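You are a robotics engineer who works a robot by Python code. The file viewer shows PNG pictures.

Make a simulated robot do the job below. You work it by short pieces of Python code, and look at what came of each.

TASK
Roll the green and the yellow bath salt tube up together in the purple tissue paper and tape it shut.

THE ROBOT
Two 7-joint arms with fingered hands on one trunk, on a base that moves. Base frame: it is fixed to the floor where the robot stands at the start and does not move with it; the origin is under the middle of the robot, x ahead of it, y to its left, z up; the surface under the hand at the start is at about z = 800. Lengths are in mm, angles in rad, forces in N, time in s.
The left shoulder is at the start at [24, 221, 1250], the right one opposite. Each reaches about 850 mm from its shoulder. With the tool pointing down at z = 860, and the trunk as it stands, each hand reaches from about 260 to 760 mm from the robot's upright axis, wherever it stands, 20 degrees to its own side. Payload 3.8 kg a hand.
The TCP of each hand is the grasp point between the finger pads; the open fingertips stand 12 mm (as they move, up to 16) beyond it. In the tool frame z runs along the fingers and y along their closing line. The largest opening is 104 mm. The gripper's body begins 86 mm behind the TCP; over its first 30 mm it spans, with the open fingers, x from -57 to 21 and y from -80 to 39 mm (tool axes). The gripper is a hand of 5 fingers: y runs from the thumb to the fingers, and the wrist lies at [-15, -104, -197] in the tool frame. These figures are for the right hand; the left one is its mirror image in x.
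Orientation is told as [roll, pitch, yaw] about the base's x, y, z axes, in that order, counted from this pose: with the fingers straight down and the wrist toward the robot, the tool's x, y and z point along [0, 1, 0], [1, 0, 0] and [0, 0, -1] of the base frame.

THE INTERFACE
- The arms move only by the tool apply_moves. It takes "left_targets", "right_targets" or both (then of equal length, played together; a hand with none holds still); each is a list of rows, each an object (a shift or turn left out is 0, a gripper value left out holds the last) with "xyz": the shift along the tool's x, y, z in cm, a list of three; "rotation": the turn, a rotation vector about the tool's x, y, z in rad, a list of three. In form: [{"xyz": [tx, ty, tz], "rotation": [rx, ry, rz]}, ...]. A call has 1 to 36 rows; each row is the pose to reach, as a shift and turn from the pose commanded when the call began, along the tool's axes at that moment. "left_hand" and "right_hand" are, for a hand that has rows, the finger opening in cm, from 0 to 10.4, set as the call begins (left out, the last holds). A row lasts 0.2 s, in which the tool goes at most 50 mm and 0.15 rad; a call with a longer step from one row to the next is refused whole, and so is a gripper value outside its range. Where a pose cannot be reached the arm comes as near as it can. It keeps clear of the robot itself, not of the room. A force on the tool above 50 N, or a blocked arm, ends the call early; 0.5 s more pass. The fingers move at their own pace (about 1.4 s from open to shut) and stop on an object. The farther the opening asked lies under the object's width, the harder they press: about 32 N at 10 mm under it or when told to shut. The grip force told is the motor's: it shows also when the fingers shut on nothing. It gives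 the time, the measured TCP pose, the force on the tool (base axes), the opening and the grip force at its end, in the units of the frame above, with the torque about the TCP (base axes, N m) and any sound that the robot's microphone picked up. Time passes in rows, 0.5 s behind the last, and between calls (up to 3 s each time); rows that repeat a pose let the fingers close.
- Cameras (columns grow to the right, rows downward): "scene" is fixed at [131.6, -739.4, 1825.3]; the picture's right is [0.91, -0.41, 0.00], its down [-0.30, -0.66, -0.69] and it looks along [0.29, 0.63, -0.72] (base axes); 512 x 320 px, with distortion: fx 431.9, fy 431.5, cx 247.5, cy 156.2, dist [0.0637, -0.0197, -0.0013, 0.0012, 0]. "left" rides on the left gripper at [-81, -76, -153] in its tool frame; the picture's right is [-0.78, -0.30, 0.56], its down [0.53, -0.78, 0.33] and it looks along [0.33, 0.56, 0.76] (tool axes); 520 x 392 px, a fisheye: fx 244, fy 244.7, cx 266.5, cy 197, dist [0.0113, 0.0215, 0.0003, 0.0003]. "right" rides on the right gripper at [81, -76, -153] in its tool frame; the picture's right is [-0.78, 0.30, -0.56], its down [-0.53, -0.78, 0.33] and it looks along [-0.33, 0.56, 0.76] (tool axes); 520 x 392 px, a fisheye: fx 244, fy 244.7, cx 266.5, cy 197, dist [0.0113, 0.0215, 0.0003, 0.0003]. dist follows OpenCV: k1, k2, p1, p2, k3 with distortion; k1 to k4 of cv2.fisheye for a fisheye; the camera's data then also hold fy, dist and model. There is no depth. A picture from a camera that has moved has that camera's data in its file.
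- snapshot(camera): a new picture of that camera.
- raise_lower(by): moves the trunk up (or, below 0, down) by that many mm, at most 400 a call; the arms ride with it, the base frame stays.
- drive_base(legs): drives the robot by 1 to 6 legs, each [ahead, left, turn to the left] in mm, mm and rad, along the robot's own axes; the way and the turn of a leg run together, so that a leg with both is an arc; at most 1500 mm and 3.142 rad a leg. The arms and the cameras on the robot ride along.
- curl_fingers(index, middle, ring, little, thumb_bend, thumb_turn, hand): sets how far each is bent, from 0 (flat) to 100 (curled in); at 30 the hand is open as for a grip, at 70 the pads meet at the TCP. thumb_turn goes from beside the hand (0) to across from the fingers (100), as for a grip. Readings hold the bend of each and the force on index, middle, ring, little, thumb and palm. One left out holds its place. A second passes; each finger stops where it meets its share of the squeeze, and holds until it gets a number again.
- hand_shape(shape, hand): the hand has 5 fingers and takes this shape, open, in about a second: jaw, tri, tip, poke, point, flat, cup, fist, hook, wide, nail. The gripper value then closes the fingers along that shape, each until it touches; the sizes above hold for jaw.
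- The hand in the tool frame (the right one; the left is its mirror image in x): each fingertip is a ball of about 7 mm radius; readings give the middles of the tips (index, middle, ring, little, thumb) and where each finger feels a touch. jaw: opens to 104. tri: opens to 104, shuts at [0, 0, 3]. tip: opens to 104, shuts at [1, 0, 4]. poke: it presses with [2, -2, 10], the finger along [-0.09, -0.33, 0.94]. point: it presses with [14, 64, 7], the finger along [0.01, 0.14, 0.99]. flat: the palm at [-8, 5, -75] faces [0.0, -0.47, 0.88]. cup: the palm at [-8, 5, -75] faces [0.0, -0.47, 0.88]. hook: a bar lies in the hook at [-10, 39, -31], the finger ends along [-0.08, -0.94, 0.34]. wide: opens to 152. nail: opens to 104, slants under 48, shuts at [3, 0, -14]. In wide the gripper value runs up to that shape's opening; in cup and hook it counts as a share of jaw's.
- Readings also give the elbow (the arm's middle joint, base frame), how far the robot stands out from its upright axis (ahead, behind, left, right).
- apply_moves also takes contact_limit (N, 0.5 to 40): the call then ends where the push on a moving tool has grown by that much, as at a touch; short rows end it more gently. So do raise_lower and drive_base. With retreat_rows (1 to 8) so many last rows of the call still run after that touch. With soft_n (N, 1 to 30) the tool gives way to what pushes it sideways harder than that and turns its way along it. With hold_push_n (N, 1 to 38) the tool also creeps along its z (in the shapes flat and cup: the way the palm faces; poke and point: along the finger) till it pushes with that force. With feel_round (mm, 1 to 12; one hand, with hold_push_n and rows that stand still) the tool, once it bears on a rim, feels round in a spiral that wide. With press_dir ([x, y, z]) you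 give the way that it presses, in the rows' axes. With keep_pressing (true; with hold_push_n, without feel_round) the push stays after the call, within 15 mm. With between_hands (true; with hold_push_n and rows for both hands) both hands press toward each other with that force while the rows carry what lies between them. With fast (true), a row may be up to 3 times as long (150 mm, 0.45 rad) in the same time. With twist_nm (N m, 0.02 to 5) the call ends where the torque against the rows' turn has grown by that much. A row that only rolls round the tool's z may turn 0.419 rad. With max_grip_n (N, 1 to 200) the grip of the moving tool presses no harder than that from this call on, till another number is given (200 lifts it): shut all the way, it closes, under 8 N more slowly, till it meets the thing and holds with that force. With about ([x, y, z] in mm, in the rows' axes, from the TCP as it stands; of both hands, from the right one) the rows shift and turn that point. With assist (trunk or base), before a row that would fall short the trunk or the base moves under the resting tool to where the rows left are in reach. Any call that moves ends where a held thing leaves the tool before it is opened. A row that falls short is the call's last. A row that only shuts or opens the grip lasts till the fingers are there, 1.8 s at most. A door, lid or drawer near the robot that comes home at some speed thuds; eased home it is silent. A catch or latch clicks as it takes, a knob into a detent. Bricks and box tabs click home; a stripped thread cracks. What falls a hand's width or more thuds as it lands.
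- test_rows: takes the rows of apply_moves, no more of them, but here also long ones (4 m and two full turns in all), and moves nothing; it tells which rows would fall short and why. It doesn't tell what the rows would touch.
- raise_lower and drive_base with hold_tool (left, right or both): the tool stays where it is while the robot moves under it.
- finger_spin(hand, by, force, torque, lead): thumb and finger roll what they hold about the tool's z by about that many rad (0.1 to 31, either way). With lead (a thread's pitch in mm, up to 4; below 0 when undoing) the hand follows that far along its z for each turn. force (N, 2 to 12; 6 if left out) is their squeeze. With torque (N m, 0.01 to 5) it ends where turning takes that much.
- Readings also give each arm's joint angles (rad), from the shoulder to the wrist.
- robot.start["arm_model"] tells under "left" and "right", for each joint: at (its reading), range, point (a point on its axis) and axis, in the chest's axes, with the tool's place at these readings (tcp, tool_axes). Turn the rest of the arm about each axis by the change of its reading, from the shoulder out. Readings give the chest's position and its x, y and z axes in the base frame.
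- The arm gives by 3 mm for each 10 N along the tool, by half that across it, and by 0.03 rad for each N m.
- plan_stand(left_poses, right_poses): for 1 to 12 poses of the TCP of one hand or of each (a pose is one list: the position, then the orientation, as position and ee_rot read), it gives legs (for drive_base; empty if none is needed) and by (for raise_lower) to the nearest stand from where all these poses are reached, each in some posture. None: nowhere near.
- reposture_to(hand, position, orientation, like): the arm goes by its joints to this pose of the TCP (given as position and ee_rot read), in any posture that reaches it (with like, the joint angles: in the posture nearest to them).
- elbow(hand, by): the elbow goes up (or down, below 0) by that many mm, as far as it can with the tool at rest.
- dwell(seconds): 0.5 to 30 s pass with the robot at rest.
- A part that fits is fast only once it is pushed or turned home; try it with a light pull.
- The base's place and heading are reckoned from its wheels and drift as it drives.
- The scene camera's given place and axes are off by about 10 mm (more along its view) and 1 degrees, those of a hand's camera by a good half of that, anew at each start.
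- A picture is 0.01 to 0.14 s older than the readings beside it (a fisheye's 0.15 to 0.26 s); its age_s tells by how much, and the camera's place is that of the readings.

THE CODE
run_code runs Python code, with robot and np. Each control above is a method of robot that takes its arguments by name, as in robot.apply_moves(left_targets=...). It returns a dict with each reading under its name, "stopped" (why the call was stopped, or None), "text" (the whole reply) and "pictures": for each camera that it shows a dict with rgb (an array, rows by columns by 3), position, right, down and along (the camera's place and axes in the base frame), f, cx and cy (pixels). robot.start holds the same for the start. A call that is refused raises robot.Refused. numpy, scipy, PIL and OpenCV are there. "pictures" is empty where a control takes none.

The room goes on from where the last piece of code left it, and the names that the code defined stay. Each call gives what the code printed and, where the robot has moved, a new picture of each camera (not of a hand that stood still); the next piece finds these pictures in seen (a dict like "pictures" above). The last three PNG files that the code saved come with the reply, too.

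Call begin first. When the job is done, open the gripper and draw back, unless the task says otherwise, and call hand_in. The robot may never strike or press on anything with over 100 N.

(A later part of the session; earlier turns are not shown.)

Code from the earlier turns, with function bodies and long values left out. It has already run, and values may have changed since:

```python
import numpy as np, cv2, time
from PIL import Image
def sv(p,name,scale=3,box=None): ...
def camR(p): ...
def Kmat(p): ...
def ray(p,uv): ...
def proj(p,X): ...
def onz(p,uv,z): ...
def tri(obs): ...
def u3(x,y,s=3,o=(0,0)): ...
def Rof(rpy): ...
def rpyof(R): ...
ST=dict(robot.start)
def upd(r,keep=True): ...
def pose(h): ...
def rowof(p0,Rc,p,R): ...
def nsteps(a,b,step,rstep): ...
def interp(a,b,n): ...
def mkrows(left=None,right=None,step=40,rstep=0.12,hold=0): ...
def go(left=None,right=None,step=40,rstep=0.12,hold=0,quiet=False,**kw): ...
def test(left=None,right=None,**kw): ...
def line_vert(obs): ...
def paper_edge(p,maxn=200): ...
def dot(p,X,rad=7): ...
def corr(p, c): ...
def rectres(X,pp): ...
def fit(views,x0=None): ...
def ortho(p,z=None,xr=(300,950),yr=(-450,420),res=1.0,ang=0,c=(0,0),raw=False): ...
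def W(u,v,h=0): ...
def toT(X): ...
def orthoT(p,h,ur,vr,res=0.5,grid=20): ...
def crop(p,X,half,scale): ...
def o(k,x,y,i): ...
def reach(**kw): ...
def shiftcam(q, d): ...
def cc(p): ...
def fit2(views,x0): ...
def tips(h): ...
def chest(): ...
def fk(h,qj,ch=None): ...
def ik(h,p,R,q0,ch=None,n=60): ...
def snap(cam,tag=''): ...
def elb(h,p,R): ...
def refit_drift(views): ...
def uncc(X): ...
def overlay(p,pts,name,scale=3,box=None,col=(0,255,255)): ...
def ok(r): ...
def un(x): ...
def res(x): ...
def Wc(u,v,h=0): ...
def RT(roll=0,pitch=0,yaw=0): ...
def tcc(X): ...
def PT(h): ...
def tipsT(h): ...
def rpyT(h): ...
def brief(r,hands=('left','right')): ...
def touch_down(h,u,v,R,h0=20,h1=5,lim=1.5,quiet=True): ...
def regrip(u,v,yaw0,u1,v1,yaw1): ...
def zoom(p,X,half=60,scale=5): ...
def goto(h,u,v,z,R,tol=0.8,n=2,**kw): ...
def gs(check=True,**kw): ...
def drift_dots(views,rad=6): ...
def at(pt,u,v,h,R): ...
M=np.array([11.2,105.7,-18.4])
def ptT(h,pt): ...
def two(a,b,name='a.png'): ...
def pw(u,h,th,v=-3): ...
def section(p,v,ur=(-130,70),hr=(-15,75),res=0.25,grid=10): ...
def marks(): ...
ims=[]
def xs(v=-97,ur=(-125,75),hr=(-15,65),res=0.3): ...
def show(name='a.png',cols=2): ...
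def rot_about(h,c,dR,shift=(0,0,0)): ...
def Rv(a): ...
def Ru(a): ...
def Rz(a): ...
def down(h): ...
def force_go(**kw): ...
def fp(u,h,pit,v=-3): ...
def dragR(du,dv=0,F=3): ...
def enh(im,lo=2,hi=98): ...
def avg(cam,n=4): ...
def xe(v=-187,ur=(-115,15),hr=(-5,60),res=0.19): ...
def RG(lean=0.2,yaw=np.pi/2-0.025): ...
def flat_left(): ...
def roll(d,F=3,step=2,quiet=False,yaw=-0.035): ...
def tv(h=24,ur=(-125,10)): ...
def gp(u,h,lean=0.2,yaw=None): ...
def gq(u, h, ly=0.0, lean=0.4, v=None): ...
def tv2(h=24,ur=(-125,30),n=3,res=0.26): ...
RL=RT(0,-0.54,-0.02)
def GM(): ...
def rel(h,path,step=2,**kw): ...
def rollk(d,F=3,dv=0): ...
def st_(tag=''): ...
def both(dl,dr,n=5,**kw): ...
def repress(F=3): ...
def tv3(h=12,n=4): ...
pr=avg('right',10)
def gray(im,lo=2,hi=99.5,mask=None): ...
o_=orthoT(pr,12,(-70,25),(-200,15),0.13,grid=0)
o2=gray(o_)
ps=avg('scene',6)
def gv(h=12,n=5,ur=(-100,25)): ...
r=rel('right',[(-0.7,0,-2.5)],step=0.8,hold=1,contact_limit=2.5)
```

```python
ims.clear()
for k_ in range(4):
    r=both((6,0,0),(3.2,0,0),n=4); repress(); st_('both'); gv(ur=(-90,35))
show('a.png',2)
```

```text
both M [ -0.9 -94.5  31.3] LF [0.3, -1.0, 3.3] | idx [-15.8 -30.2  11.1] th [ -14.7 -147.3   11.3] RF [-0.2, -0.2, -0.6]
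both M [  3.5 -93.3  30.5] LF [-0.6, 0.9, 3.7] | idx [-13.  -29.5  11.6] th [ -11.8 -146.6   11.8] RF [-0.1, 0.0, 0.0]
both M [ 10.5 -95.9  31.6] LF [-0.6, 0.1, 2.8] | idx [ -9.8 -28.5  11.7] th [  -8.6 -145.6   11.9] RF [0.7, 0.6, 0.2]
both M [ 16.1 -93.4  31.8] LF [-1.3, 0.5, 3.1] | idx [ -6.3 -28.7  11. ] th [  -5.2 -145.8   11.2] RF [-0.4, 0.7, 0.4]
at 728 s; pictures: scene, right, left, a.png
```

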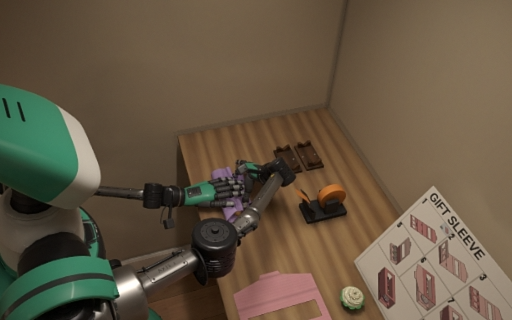

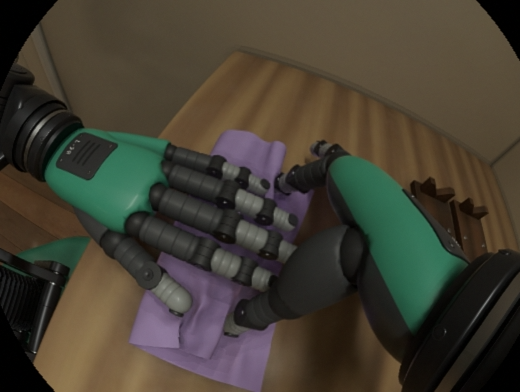

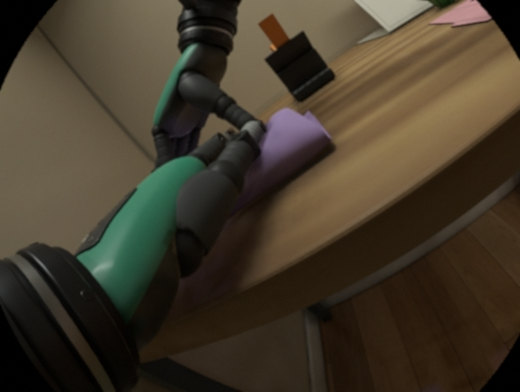

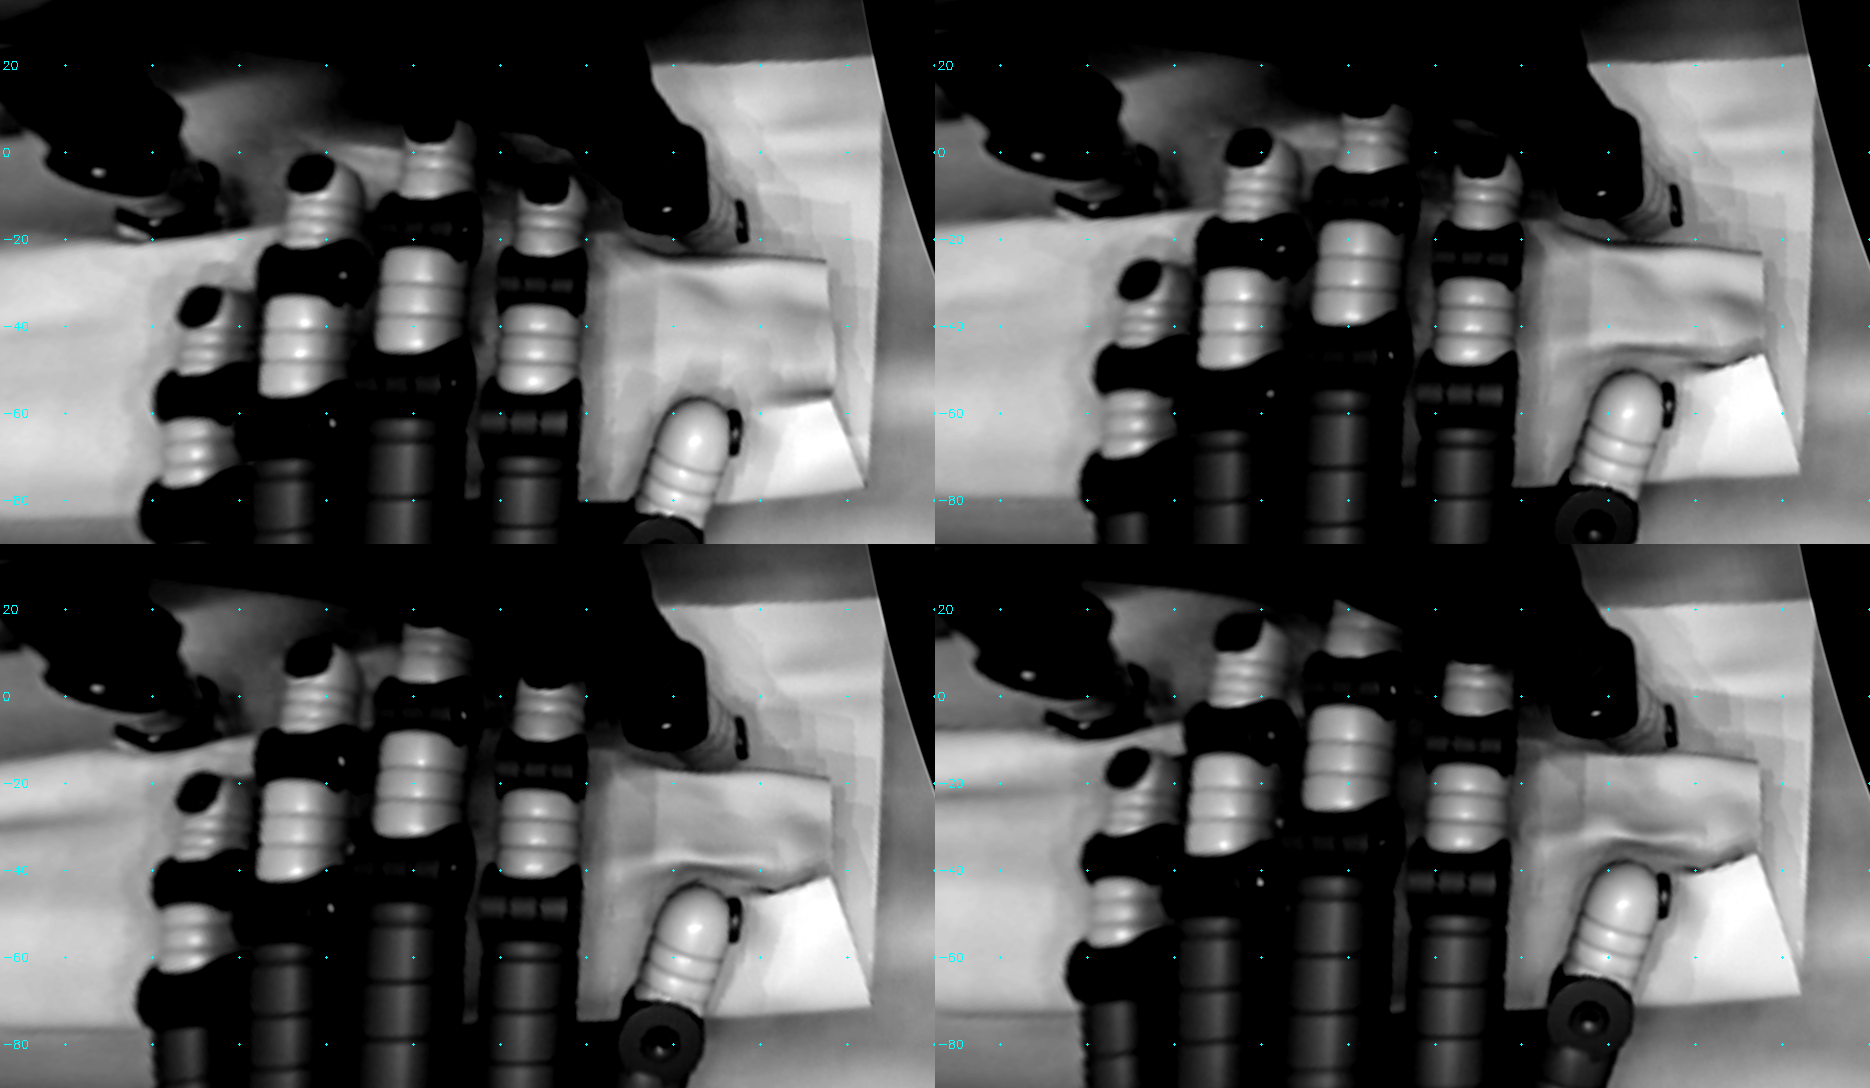

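```python
ims.clear()
r=rel('right',[(8,0,3),(22,0,14),(35,0,45)],step=6,hold=1,contact_limit=3); print(r['stopped']); st_()
tv2(20,ur=(-100,55))
r=force_go(right=[gq(35,115,lean=0.2)],step=20)
r=upd(robot.hand_shape(shape='tip',hand='right'))
r=force_go(right=[(Wc(40,-235,120),RT(0.0,-0.3,1.4))],step=25,rstep=0.08,right_hand=0.5)
r=gs(right=[(Wc(45,-240,90),RT(0,-0.9,1.4))],step=25,rstep=0.08)
show('a.png',1)
```

```text
stopped in row 3 (right hand): the held thing left the tool; the commanded pose is now the measured one
 M [ 16.1 -93.4  31.8] LF [-0.3, -0.3, 3.1] | idx [ -2.5 -30.7  13. ] th [  -1.4 -147.8   13.2] RF [-0.3, -0.4, -0.2]
R [ 38.6 -86.1 117.2] [ 0.205 -0.017  1.513] F [-0.2, 0.1, 0.1] w 102.4 g 0.0 ff [0.0, 0.0, 0.0, 0.1, 0.0, 0.0] el [-136. -436.  323.]
   left_still pressing with : 3
R [  41.5 -236.   119.3] [-0.006 -0.303  1.402] F [-0.2, -0.8, -0.5] w 10.3 g 7.5 ff [0.1, 0.1, 0.0, 0.0, 0.1, 0.1] el [-161. -662.  322.]
   left_still pressing with : 3
R [  42.7 -239.3   88.8] [ 0.001 -0.903  1.396] F [-0.8, 0.5, 0.1] w 4.6 g 0.1 ff [0.0, 0.0, 0.0, 0.1, 0.0, 0.0] el [-226. -682.  168.]
   left_still pressing with : 3
at 738 s; pictures: scene, right, a.png
```

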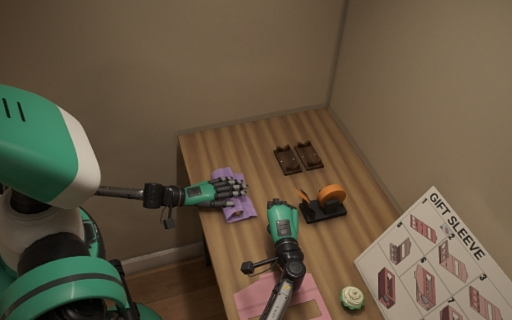

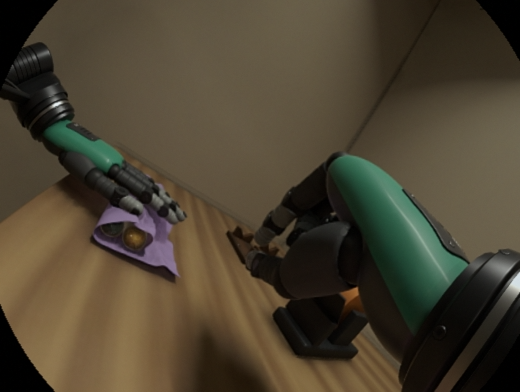

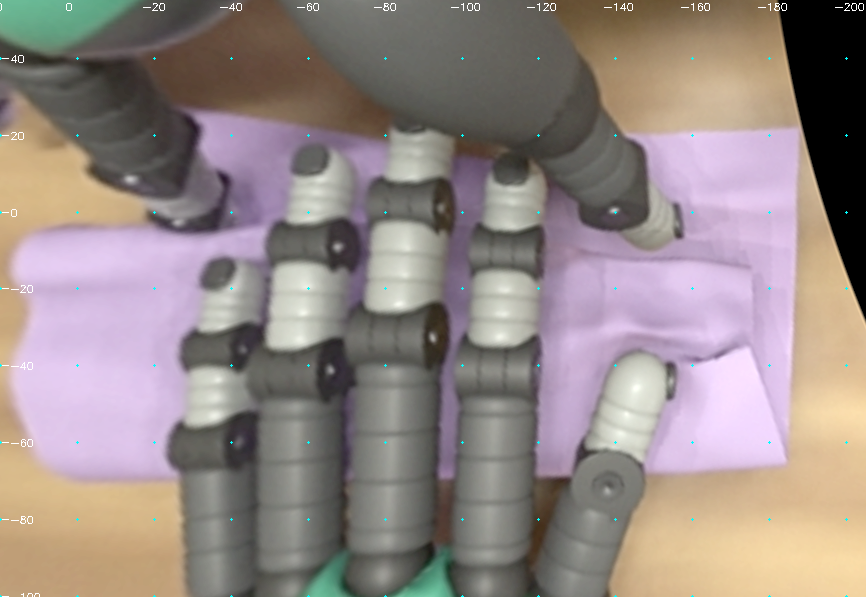

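```python
r=gs(right=[(Wc(55,-175,70),RT(0,-0.9,1.4)),(Wc(55,-170,40),RT(0,-0.95,1.4))],step=15,rstep=0.08,hold=1,contact_limit=4)
pr=avg('right',5); print(tcc(pr['position']))
ims.clear(); ims.append(enh(section(pr,-162,(-95,45),(-10,55),0.15))); ims.append(enh(section(pr,-180,(-95,45),(-10,55),0.15))); show('a.png',1)
```

```text
R [  54.5 -169.3   41.1] [ 0.001 -0.948  1.395] F [0.8, -0.8, -0.2] w 4.6 g 0.0 ff [0.0, 0.1, 0.0, 0.1, 0.1, 0.0] el [-209. -607.  131.]
   left_still pressing with : 3
[ -55.242 -321.178   68.746]
at 746 s; pictures: scene, right, a.png
```

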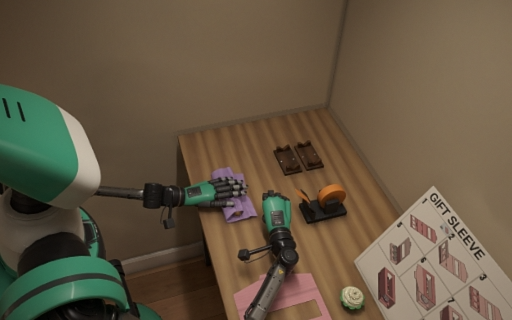

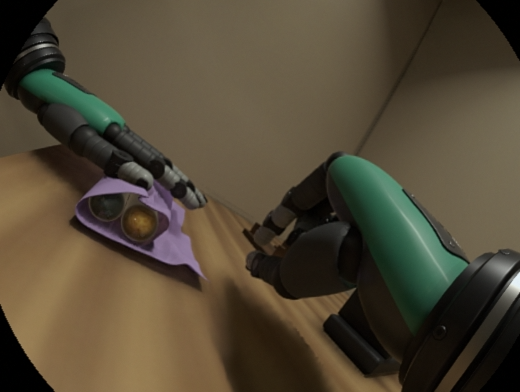

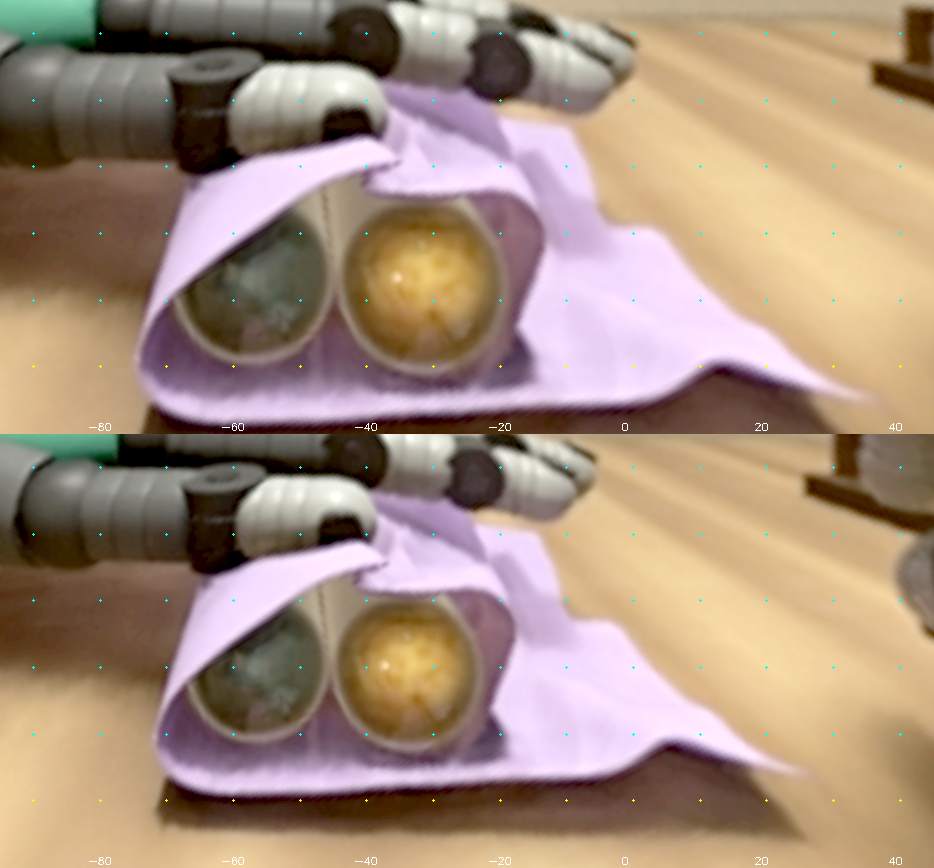

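```python
ims.clear()
def sec(v=-165,ur=(-85,55),n=3):
    p=avg('right',n); ims.append(enh(section(p,v,ur,(-10,52),0.16))); return p
for k_ in range(4):
    r=rollk(7); print(ptT('left',M),ST['left_contact_force']); sec()
show('a.png',2)
```

```text
[ 23.7 -94.8  34. ] [0.5, 0.0, 3.0]
[ 30.2 -93.3  33.8] [-0.5, 0.7, 3.7]
[ 37.6 -94.5  35.5] [0.3, 0.3, 4.1]
[ 44.4 -94.1  35. ] [-0.6, 0.7, 3.9]
at 756 s; pictures: scene, left, a.png
```

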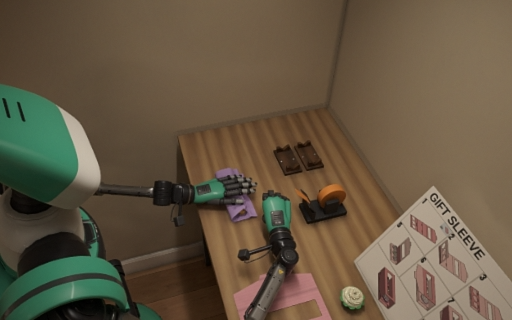

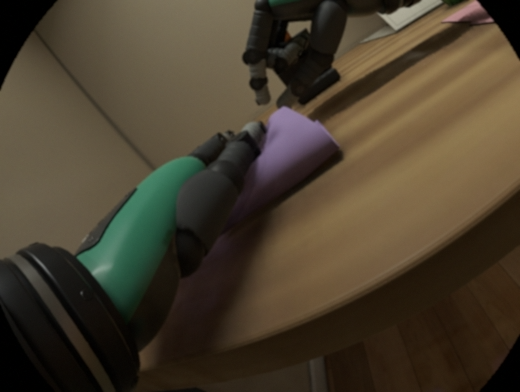

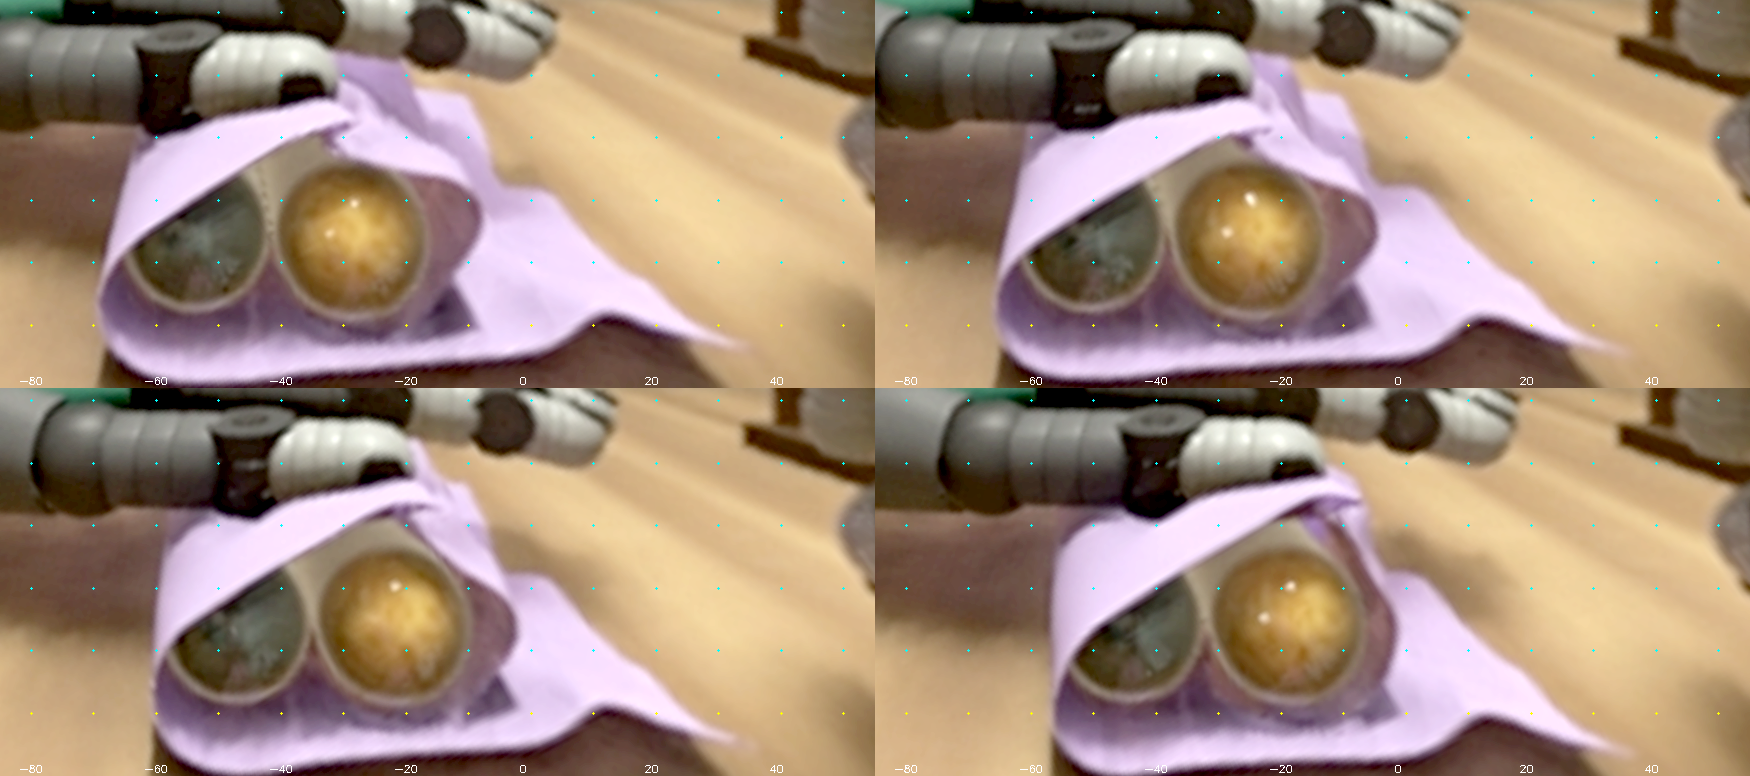

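```python
ims.clear()
for k_ in range(2):
    r=rollk(7); print(ptT('left',M),ST['left_contact_force']); sec()
r=rel('left',(0,0,4),step=1,hold=1); print(r['stopped'],ptT('left',M),ST['left_contact_force']); sec()
r=rel('left',(0,0,6),step=1,hold=1); print(r['stopped'],ptT('left',M),ST['left_contact_force']); sec()
show('a.png',2)
```

```text
[ 52.9 -95.   35.1] [0.4, 0.2, 3.5]
[ 58.6 -93.6  35.4] [0.3, 1.0, 2.8]
None [ 59.8 -95.1  38.1] [0.1, 0.3, -0.4]
None [ 58.9 -93.6  43.9] [-0.3, 0.2, -0.9]
at 762 s; pictures: scene, left, a.png
```

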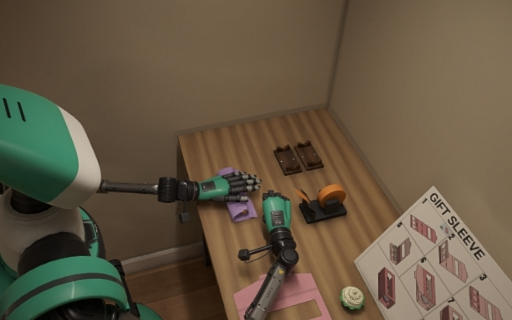

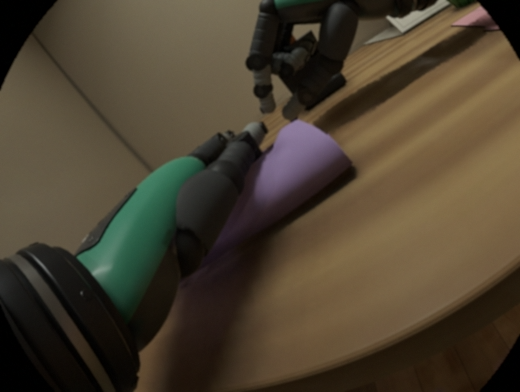

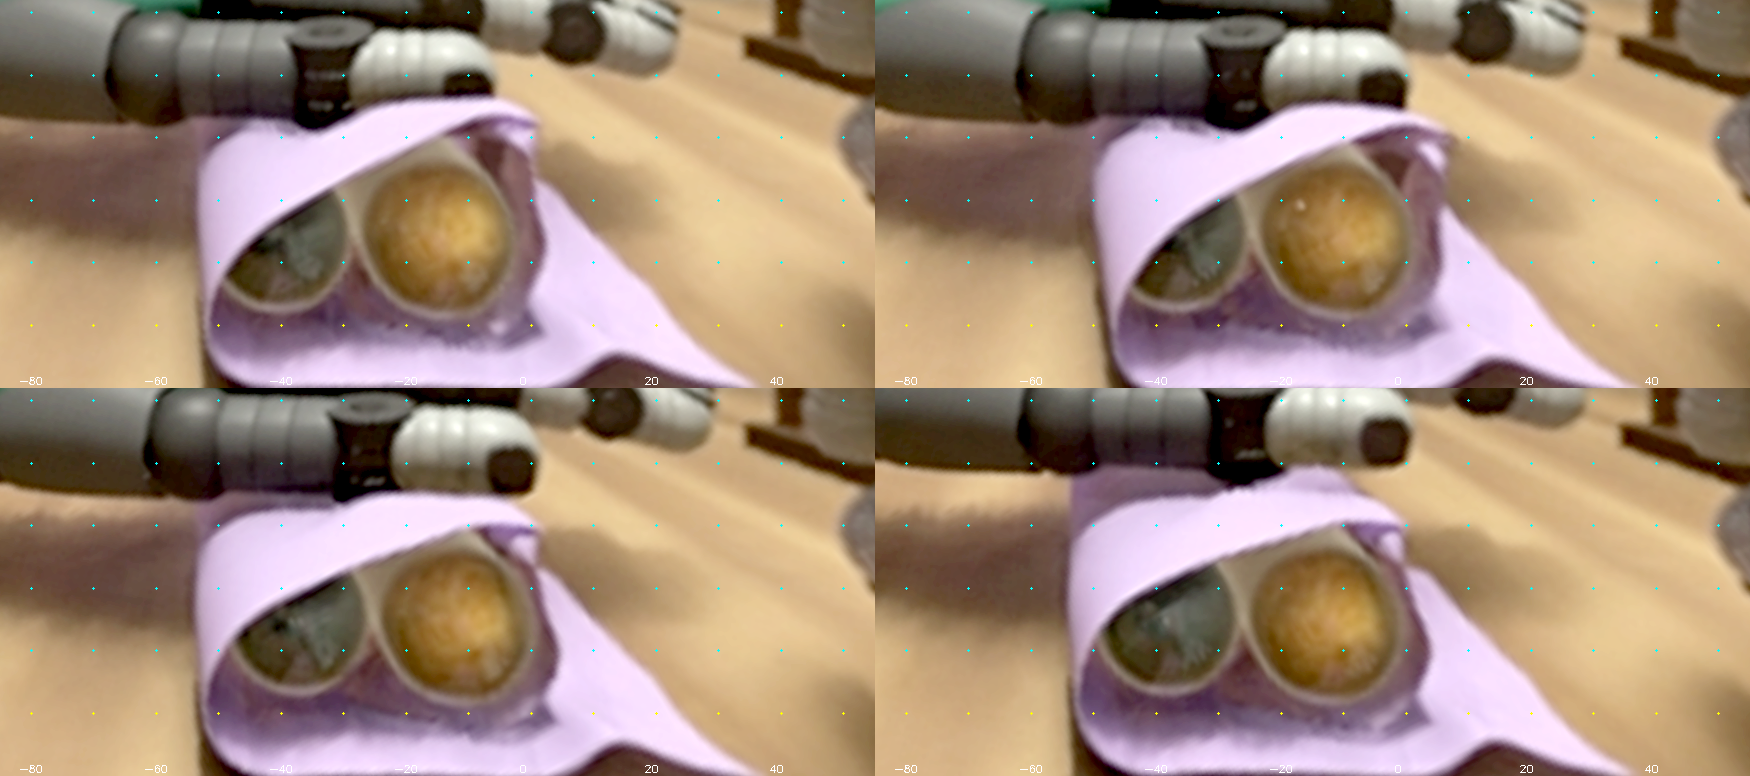

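```python
ims.clear()
r=force_go(left=[at(M,59,-94,62,RL),at(M,-75,-94,70,RL)],step=15,hold=1)
sec(); show('b.png',1)
r=gs(right=[(Wc(55,-175,90),RT(0,-0.9,1.4)),(Wc(60,-100,110),RT(0,-0.25,1.45))],step=20,rstep=0.08,hold=1)
pr=avg('right',5); print(tcc(pr['position']))
ims.append(enh(orthoT(pr,22,(-80,60),(-205,20),0.2),1,99.5)); ims.append(gray(orthoT(pr,22,(-80,60),(-205,20),0.2,grid=0))); show('a.png',1)
```

```text
L [-155.5 -103.3   -0.2] [-0.002 -0.539 -0.018] F [0.7, 0.4, -0.1] w 39.3 g 0.1 ff [0.2, 0.1, 0.1, 0.0, 0.0, 0.0] el [-634.   80.  115.]
R [  61.8 -102.8  109.8] [ 0.004 -0.253  1.452] F [0.4, 0.9, 0.3] w 4.6 g 0.0 ff [0.1, 0.0, 0.1, 0.1, 0.1, 0.1] el [-125. -514.  341.]
[ -31.893 -203.005  239.446]
at 768 s; pictures: scene, right, left, b.png, a.png
```

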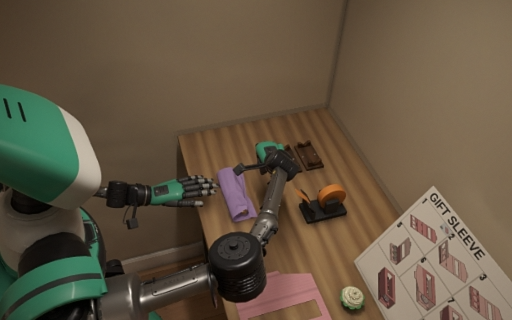

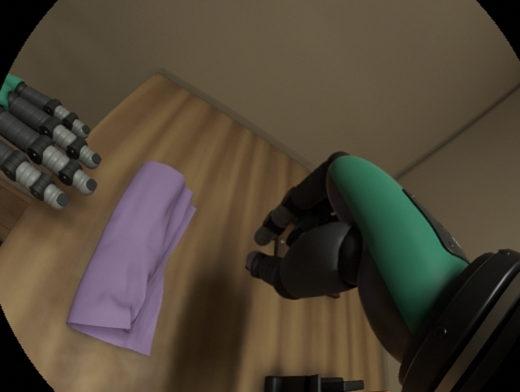

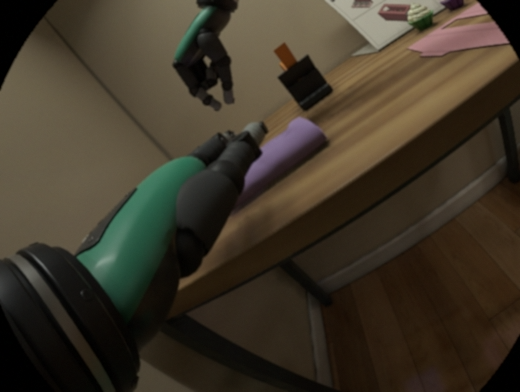

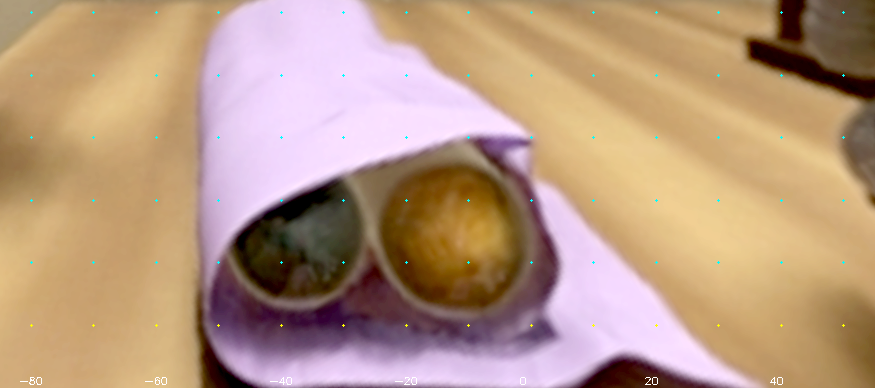

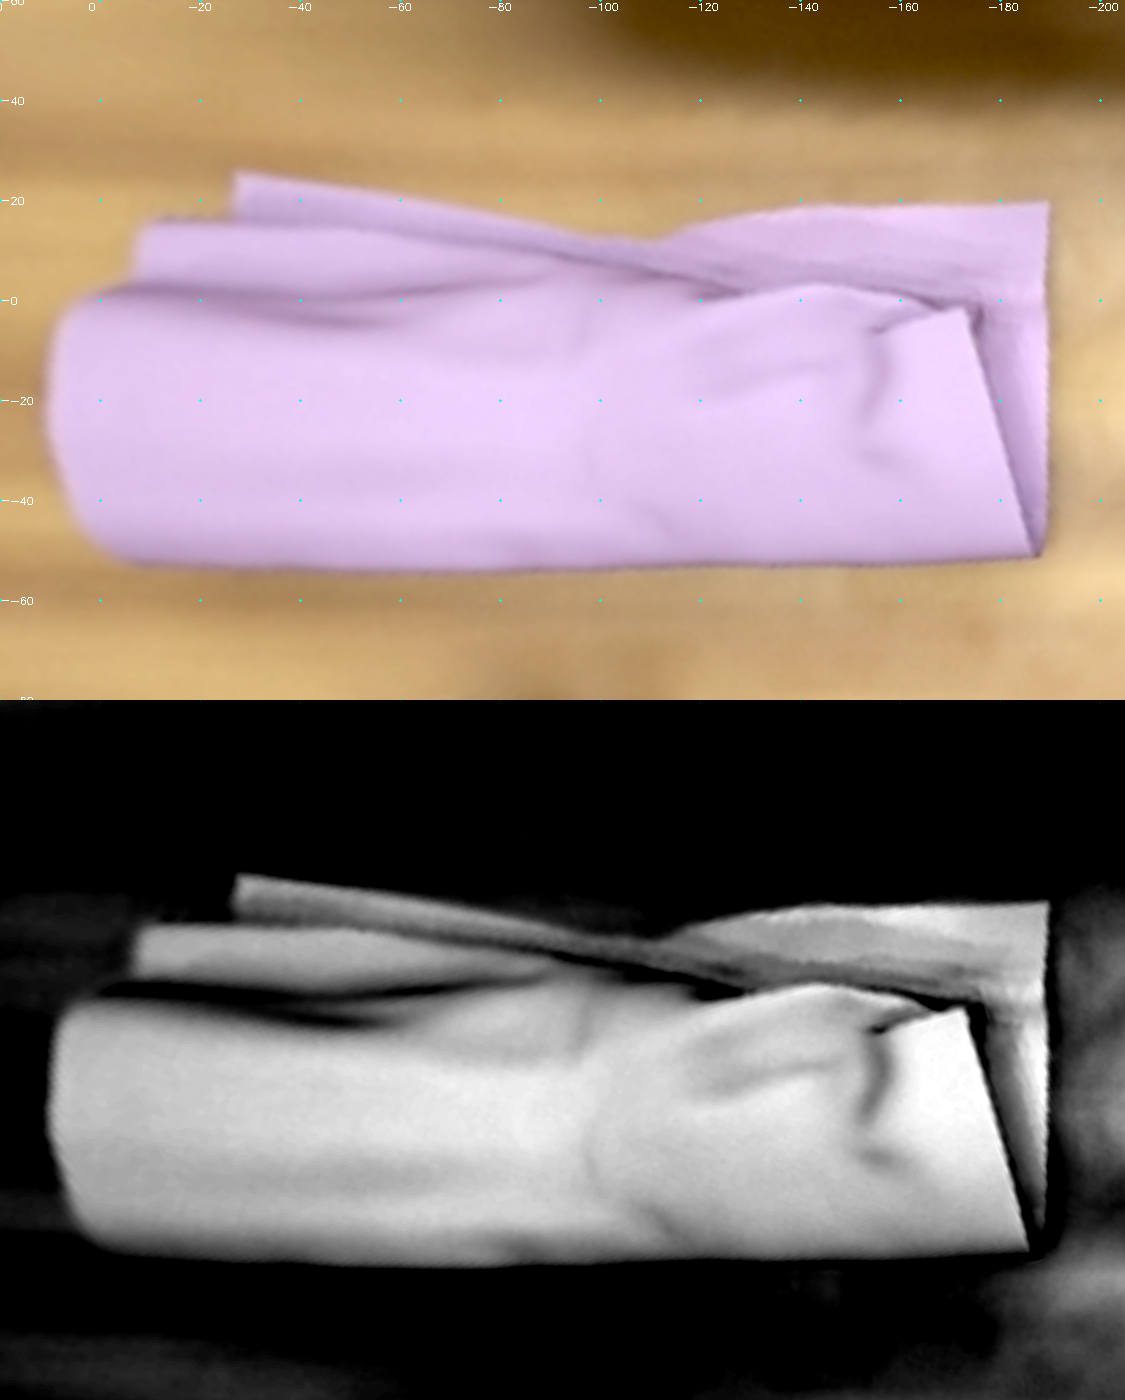

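```python
for ln in (0.6,0.8,1.0):
    P_=(Wc(65,-30,75),Rv(ln)@RT(0,0,np.pi/2)); print(ln,reach(right=[P_]),elb('right',*P_))
P_=(Wc(65,-30,80),Rv(0.8)@RT(0,0,np.pi/2))
r=gs(right=[P_],step=20,rstep=0.08,hold=1)
pa=avg('right',8); print(tcc(pa['position']))
ims.clear(); ims.append(enh(orthoT(pa,12,(-60,50),(-205,20),0.17),1,99.5)); ims.append(gray(orthoT(pa,12,(-60,50),(-205,20),0.17,grid=0))); show('a.png',1)
```

```text
0.6 right hand would fall short: row 1 (row 1: the arm is stretched; short by 45.0 mm and 0.367 rad; no clear posture reaches the last pose from here; it does with the base 100.0 mm ahead and 0.0 to the left and the trunk moved by -150.0; with assist the robot loo (array([ 1.61, -0.15, -1.43,  0.31, -0.82,  1.35,  2.37]), np.float64(0.4294), array([-155., -399.,  282.]))
0.8 right hand would fall short: row 1 (row 1: the arm is stretched; short by 51.0 mm and 0.524 rad; no clear posture reaches the last pose from here; it does with the base 200.0 mm ahead and 0.0 to the left; with assist the robot looks for a place from which the  (array([ 1.66,  0.43, -1.64,  1.5 , -0.49,  1.08,  2.73]), np.float64(1.0551), array([-130., -565.,  290.]))
1.0 right hand would fall short: row 1 (row 1: the arm is stretched; short by 55.0 mm and 0.698 rad; no clear posture reaches the last pose from here; it does with the base 200.0 mm ahead and 0.0 to the left and the trunk moved by -150.0; with assist the robot loo (array([ 1.49,  1.58, -1.45,  2.4 , -0.49,  0.15,  3.  ]), np.float64(1.9255), array([-340., -804.,  313.]))
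NOT MOVED: right hand would fall short: row 1 (row 1: the arm is stretched; short by 49.0 mm and 0.524 rad; no clear posture reaches the last pose from here; it does with the base 200.0 mm ahead and 0.0 to the left; with assist the robot looks for a place from which the 
[ -31.893 -203.005  239.446]
at 768 s; pictures: scene, a.png
```

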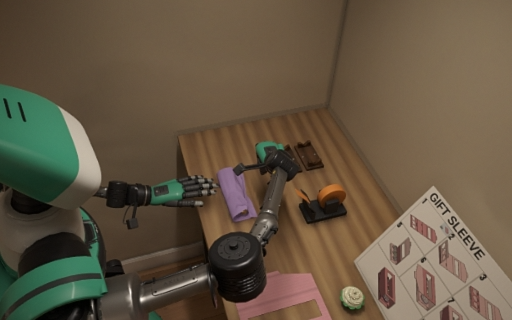

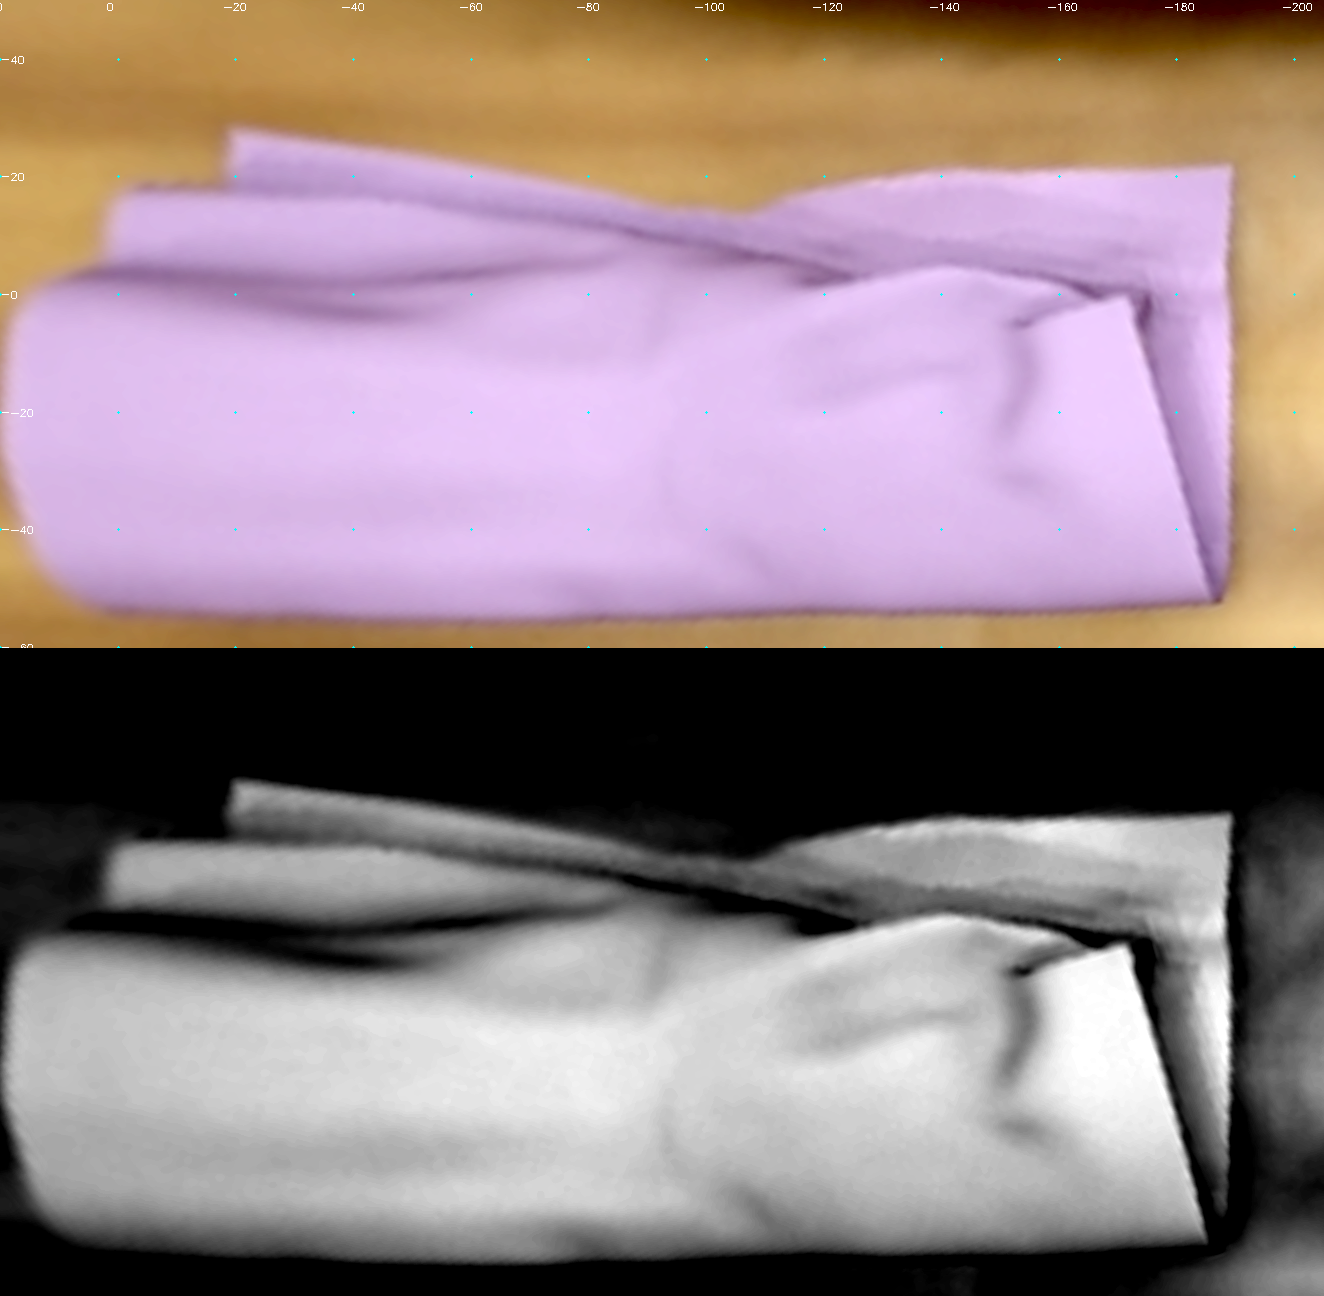

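```python
camL=np.array([-81,-76,-153.]); wrL=np.array([15,-104,-197.]); axL=np.array([0.33,0.56,0.76])
box=np.array([[xx,yy,zz] for xx in(-24,58) for yy,zz in((-10,12),(20,12),(45,-50),(-55,-60),(-68,-129),(0,-129))],float)
def Tt(P): return np.array([tcc(q_) for q_ in np.atleast_2d(P)])
cands=[]
rng=np.random.default_rng(0)
for it in range(6000):
    ya=rng.uniform(-1.5,-0.6); pi_=rng.uniform(-1.1,0.0); ro=rng.uniform(-0.2,1.0)
    Rm=RT(ro,pi_,ya); cam=np.array([rng.uniform(-25,15),rng.uniform(60,130),rng.uniform(40,110)])
    P=Wc(*cam)-Rm@camL
    d=Wc(-5,0,12)-Wc(*cam); ang=np.arccos(d@(Rm@axL)/np.linalg.norm(d))
    if ang>0.72: continue
    B=Tt(P+box@Rm.T); w=Tt(P+Rm@wrL)[0]
    if B[:,2].min()<48 or w[1]>172: continue
    cands.append((np.arctan2(cam[2]-12,cam[1]),ya,pi_,ro,cam,P,Rm,w,ang))
cands.sort(key=lambda c_:c_[0]); print(len(cands))
n_=0
for c_ in cands[:40]:
    q_,e_,el_=elb('left',c_[5],c_[6])
    if e_<0.01:
        print(np.round(c_[:4],2),c_[4].round(0),Tt(c_[5])[0].round(0),'wrist',c_[7].round(0),'el',el_,q_,round(c_[8],2)); n_+=1
        if n_>8: break
```

```text
0
at 768 s; pictures: none, as the robot has not moved
```

```python
Aw=np.array([tcc(Wc(0,0,0)+e_)-tcc(Wc(0,0,0)) for e_ in np.eye(3)]).T; O_=Wc(0,0,0)
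def Tt(P): return (np.atleast_2d(P)-O_)@Aw.T
rtL=np.array([-0.78,-0.30,0.56]); dnL=np.array([0.53,-0.78,0.33])
cands=[]
for it in range(40000):
    ya=rng.uniform(-1.7,-0.3); pi_=rng.uniform(-1.2,0.3); ro=rng.uniform(-1.0,1.0)
    Rm=RT(ro,pi_,ya); cam=np.array([rng.uniform(-30,25),rng.uniform(45,140),rng.uniform(45,150)])
    P=Wc(*cam)-Rm@camL
    d=Rm.T@(Wc(-5,0,12)-Wc(*cam)); d/=np.linalg.norm(d); ang=np.arccos(d@axL)
    px=np.array([d@rtL,d@dnL]); px=px/np.linalg.norm(px)*ang*244
    if ang>0.92 or abs(px[1])>170: continue
    B=Tt(P+box@Rm.T); w=Tt(P+Rm@wrL)[0]
    if B[:,2].min()<45 or w[1]>175: continue
    cands.append((np.arctan2(cam[2]-12,cam[1]),ya,pi_,ro,cam,P,Rm,w,ang,px))
cands.sort(key=lambda c_:c_[0]); print(len(cands))
n_=0; good=[]
for c_ in cands[:80]:
    q_,e_,el_=elb('left',c_[5],c_[6])
    if e_<0.01:
        print(np.round(c_[:4],2),c_[4].round(0),Tt(c_[5])[0].round(0),'wrist',c_[7].round(0),'el',el_,q_,c_[9].round(0)); n_+=1; good.append(c_)
        if n_>12: break
```

```text
code131:9: RuntimeWarning: invalid value encountered in arccos
  d=Rm.T@(Wc(-5,0,12)-Wc(*cam)); d/=np.linalg.norm(d); ang=np.arccos(d@axL)
205
[ 0.7  -1.56 -0.09  0.84] [-27. 128. 119.] [142.  51.  85.] wrist [  3. 165. 218.] el [-289.  112.  363.] [ 2.03  0.62 -2.57  1.03  0.5   0.78  0.31] [ 122. -164.]
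[ 0.72 -1.69 -0.55  0.64] [-8. 94. 94.] [135. -27.  71.] wrist [ 50. 160. 158.] el [-245.   39.  243.] [ 1.49  0.37 -1.64  0.27 -0.1   1.41  0.78] [209. -57.]
[ 0.72 -1.5  -0.67  0.59] [-22.  93.  93.] [137.  -7.  75.] wrist [ 27. 174. 146.] el [-278.   89.  238.] [ 1.43  0.57 -1.51  0.58 -0.1   1.18  0.87] [222. -31.]
[ 0.73 -1.7  -0.71  0.54] [-29.  87.  89.] [104. -47.  71.] wrist [ 40. 156. 138.] el [-264.   64.  229.] [ 1.4   0.46 -1.4   0.46 -0.25  1.44  0.91] [187.  29.]
at 768 s; pictures: none, as the robot has not moved
```

```python
r=gs(right=[(Wc(20,-290,130),RT(0,-0.4,1.3))],step=30,rstep=0.08)
r=force_go(left=[at(M,-75,-80,150,RL)],step=25)
r=upd(robot.hand_shape(shape='tip',hand='left'))
r=go(left=pose('left'),hold=6,left_hand=0.5,quiet=True)
PLv=(Wc(137,-22,77),RT(0.59,-0.67,-1.5))
path=[(Wc(-40,-50,130),RT(0.1,-0.55,-0.5)),(Wc(70,-30,120),RT(0.4,-0.6,-1.1)),PLv]
print(reach(left=path))
qj=np.array(ST['left_joint angles']); cur=pose('left')
for w_ in path:
    for pp_,RR_ in interp(cur,w_,6): qj,e_,el_=ik('left',pp_,RR_,qj)
    cur=w_; print(qj.round(2),round(e_,4),toT(el_).round(0),Tt(w_[0]+w_[1]@wrL).round(0))
```

```text
R [  15.7 -290.4  129.9] [-0.008 -0.401  1.301] F [0.2, -1.0, 0.0] w 4.6 g 0.0 ff [0.0, 0.1, 0.0, 0.0, 0.0, 0.0] el [-207. -720.  349.]
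L [-154.8 -103.6    2.7] [-0.002 -0.534 -0.018] F [1.2, -0.1, 0.0] w 39.3 g 0.0 ff [0.1, 0.0, 0.1, 0.0, 0.0, 0.0] el [-630.   82.  114.]
   left hand out of reach, approached as far as the arm can : row 1 (row 1: joint 4 at its end (1 is at the shoulder); short by 18.0 mm and 0.0 rad)
ok
[ 0.54  1.32 -0.54  2.25  0.86 -0.44  0.37] 0.0 [-498.  198.  245.] [[-211.   38.  244.]]
[ 0.89  0.91 -0.69  1.57  2.02 -0.68 -1.31] 0.0 [-398.  156.  186.] [[-73. 112. 216.]]
[ 1.15  0.47 -0.62  0.68  2.19 -1.23 -2.03] 0.0 [-289.   71.  186.] [[ 27. 159. 147.]]
at 774 s; pictures: scene, right, left
```

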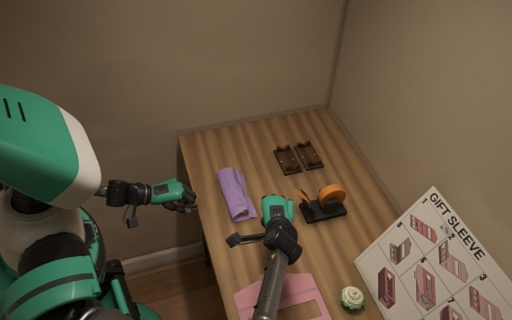

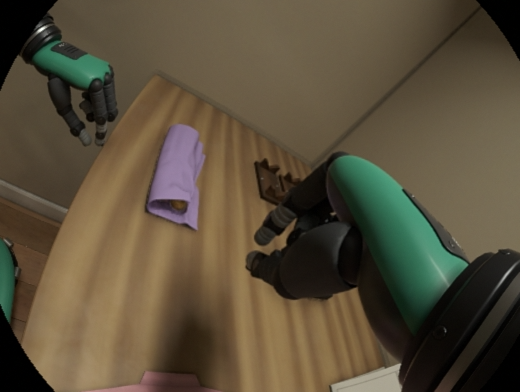

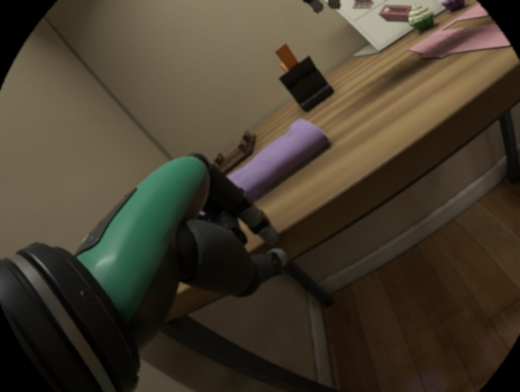

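```python
r=upd(robot.dwell(seconds=0.5)); brief(r,['left']); print(tipsT('left'),ST['left_joint angles'])
path=[(Wc(-158,-103,12),RT(0,-0.3,-0.02)),(Wc(-145,-103,40),RT(0,-0.25,-0.02)),(Wc(-100,-100,70),RT(0,-0.3,-0.05)),(Wc(-20,-100,100),RT(0.1,-0.4,-0.3)),(Wc(80,-70,110),RT(0.35,-0.55,-0.9)),(Wc(137,-40,100),RT(0.5,-0.65,-1.4)),PLv]
print(reach(left=path))
def chk(h,path):
    qj=np.array(ST[h+'_joint angles']); cur=pose(h); wr=wrL*[1 if h=='left' else -1,1,1]
    for w_ in path:
        for pp_,RR_ in interp(cur,w_,6): qj,e_,el_=ik(h,pp_,RR_,qj)
        cur=w_; print(qj.round(2),round(e_,4),'el',toT(el_).round(0),'wr',Tt(w_[0]+w_[1]@wr).round(0))
chk('left',path)
```

```text
L [-154.8 -103.6    2.8] [-0.001 -0.539 -0.017] F [-0.52, -0.26, -0.01] w 4.9 g 0.0 ff [0.0, 0.0, 0.0, 0.0, 0.0, 0.0] el [-630.   82.  114.]
[[-143.  -105.     3.8]
 [-182.   -94.5   41.4]
 [-189.1  -78.    46.6]
 [-193.2  -67.    51.9]
 [-162.8 -103.9   -5. ]] [-0.4, 0.731, -0.316, 2.515, -0.438, -0.724, 0.897]
left hand would fall short: row 1, 2, 3 (row 1: joint 4 at its end (1 is at the shoulder); short by 10.0 mm and 0.227 rad; another posture of the arm reaches the last pose; with assist the robot looks for a place from which the rows are in reach)
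[-0.14  0.8  -0.37  2.51 -0.03 -1.09  0.74] 0.1008 el [-576.  106.  108.] wr [[-315.  -85.  169.]]
[ 0.03  0.77 -0.37  2.51  0.13 -1.27  0.68] 0.111 el [-540.  105.   97.] wr [[-294.  -85.  205.]]
[ 0.22  0.72 -0.38  2.48  0.24 -1.28  0.61] 0.0 el [-496.  101.   90.] wr [[-257.  -77.  227.]]
[ 0.48  0.7  -0.44  2.25  0.45 -1.09  0.34] 0.0 el [-438.  107.  104.] wr [[-186.  -53.  241.]]
[ 0.81  0.79 -0.61  1.72  1.39 -0.62 -0.73] 0.0 el [-390.  133.  155.] wr [[-79.  44. 218.]]
[ 1.08  0.47 -0.5   0.9   1.98 -1.16 -1.78] 0.0 el [-300.   72.  172.] wr [[ 24. 135. 180.]]
[ 1.12  0.42 -0.46  0.68  2.03 -1.28 -2.01] 0.0 el [-287.   62.  178.] wr [[ 27. 159. 147.]]
at 774 s; pictures: scene
```

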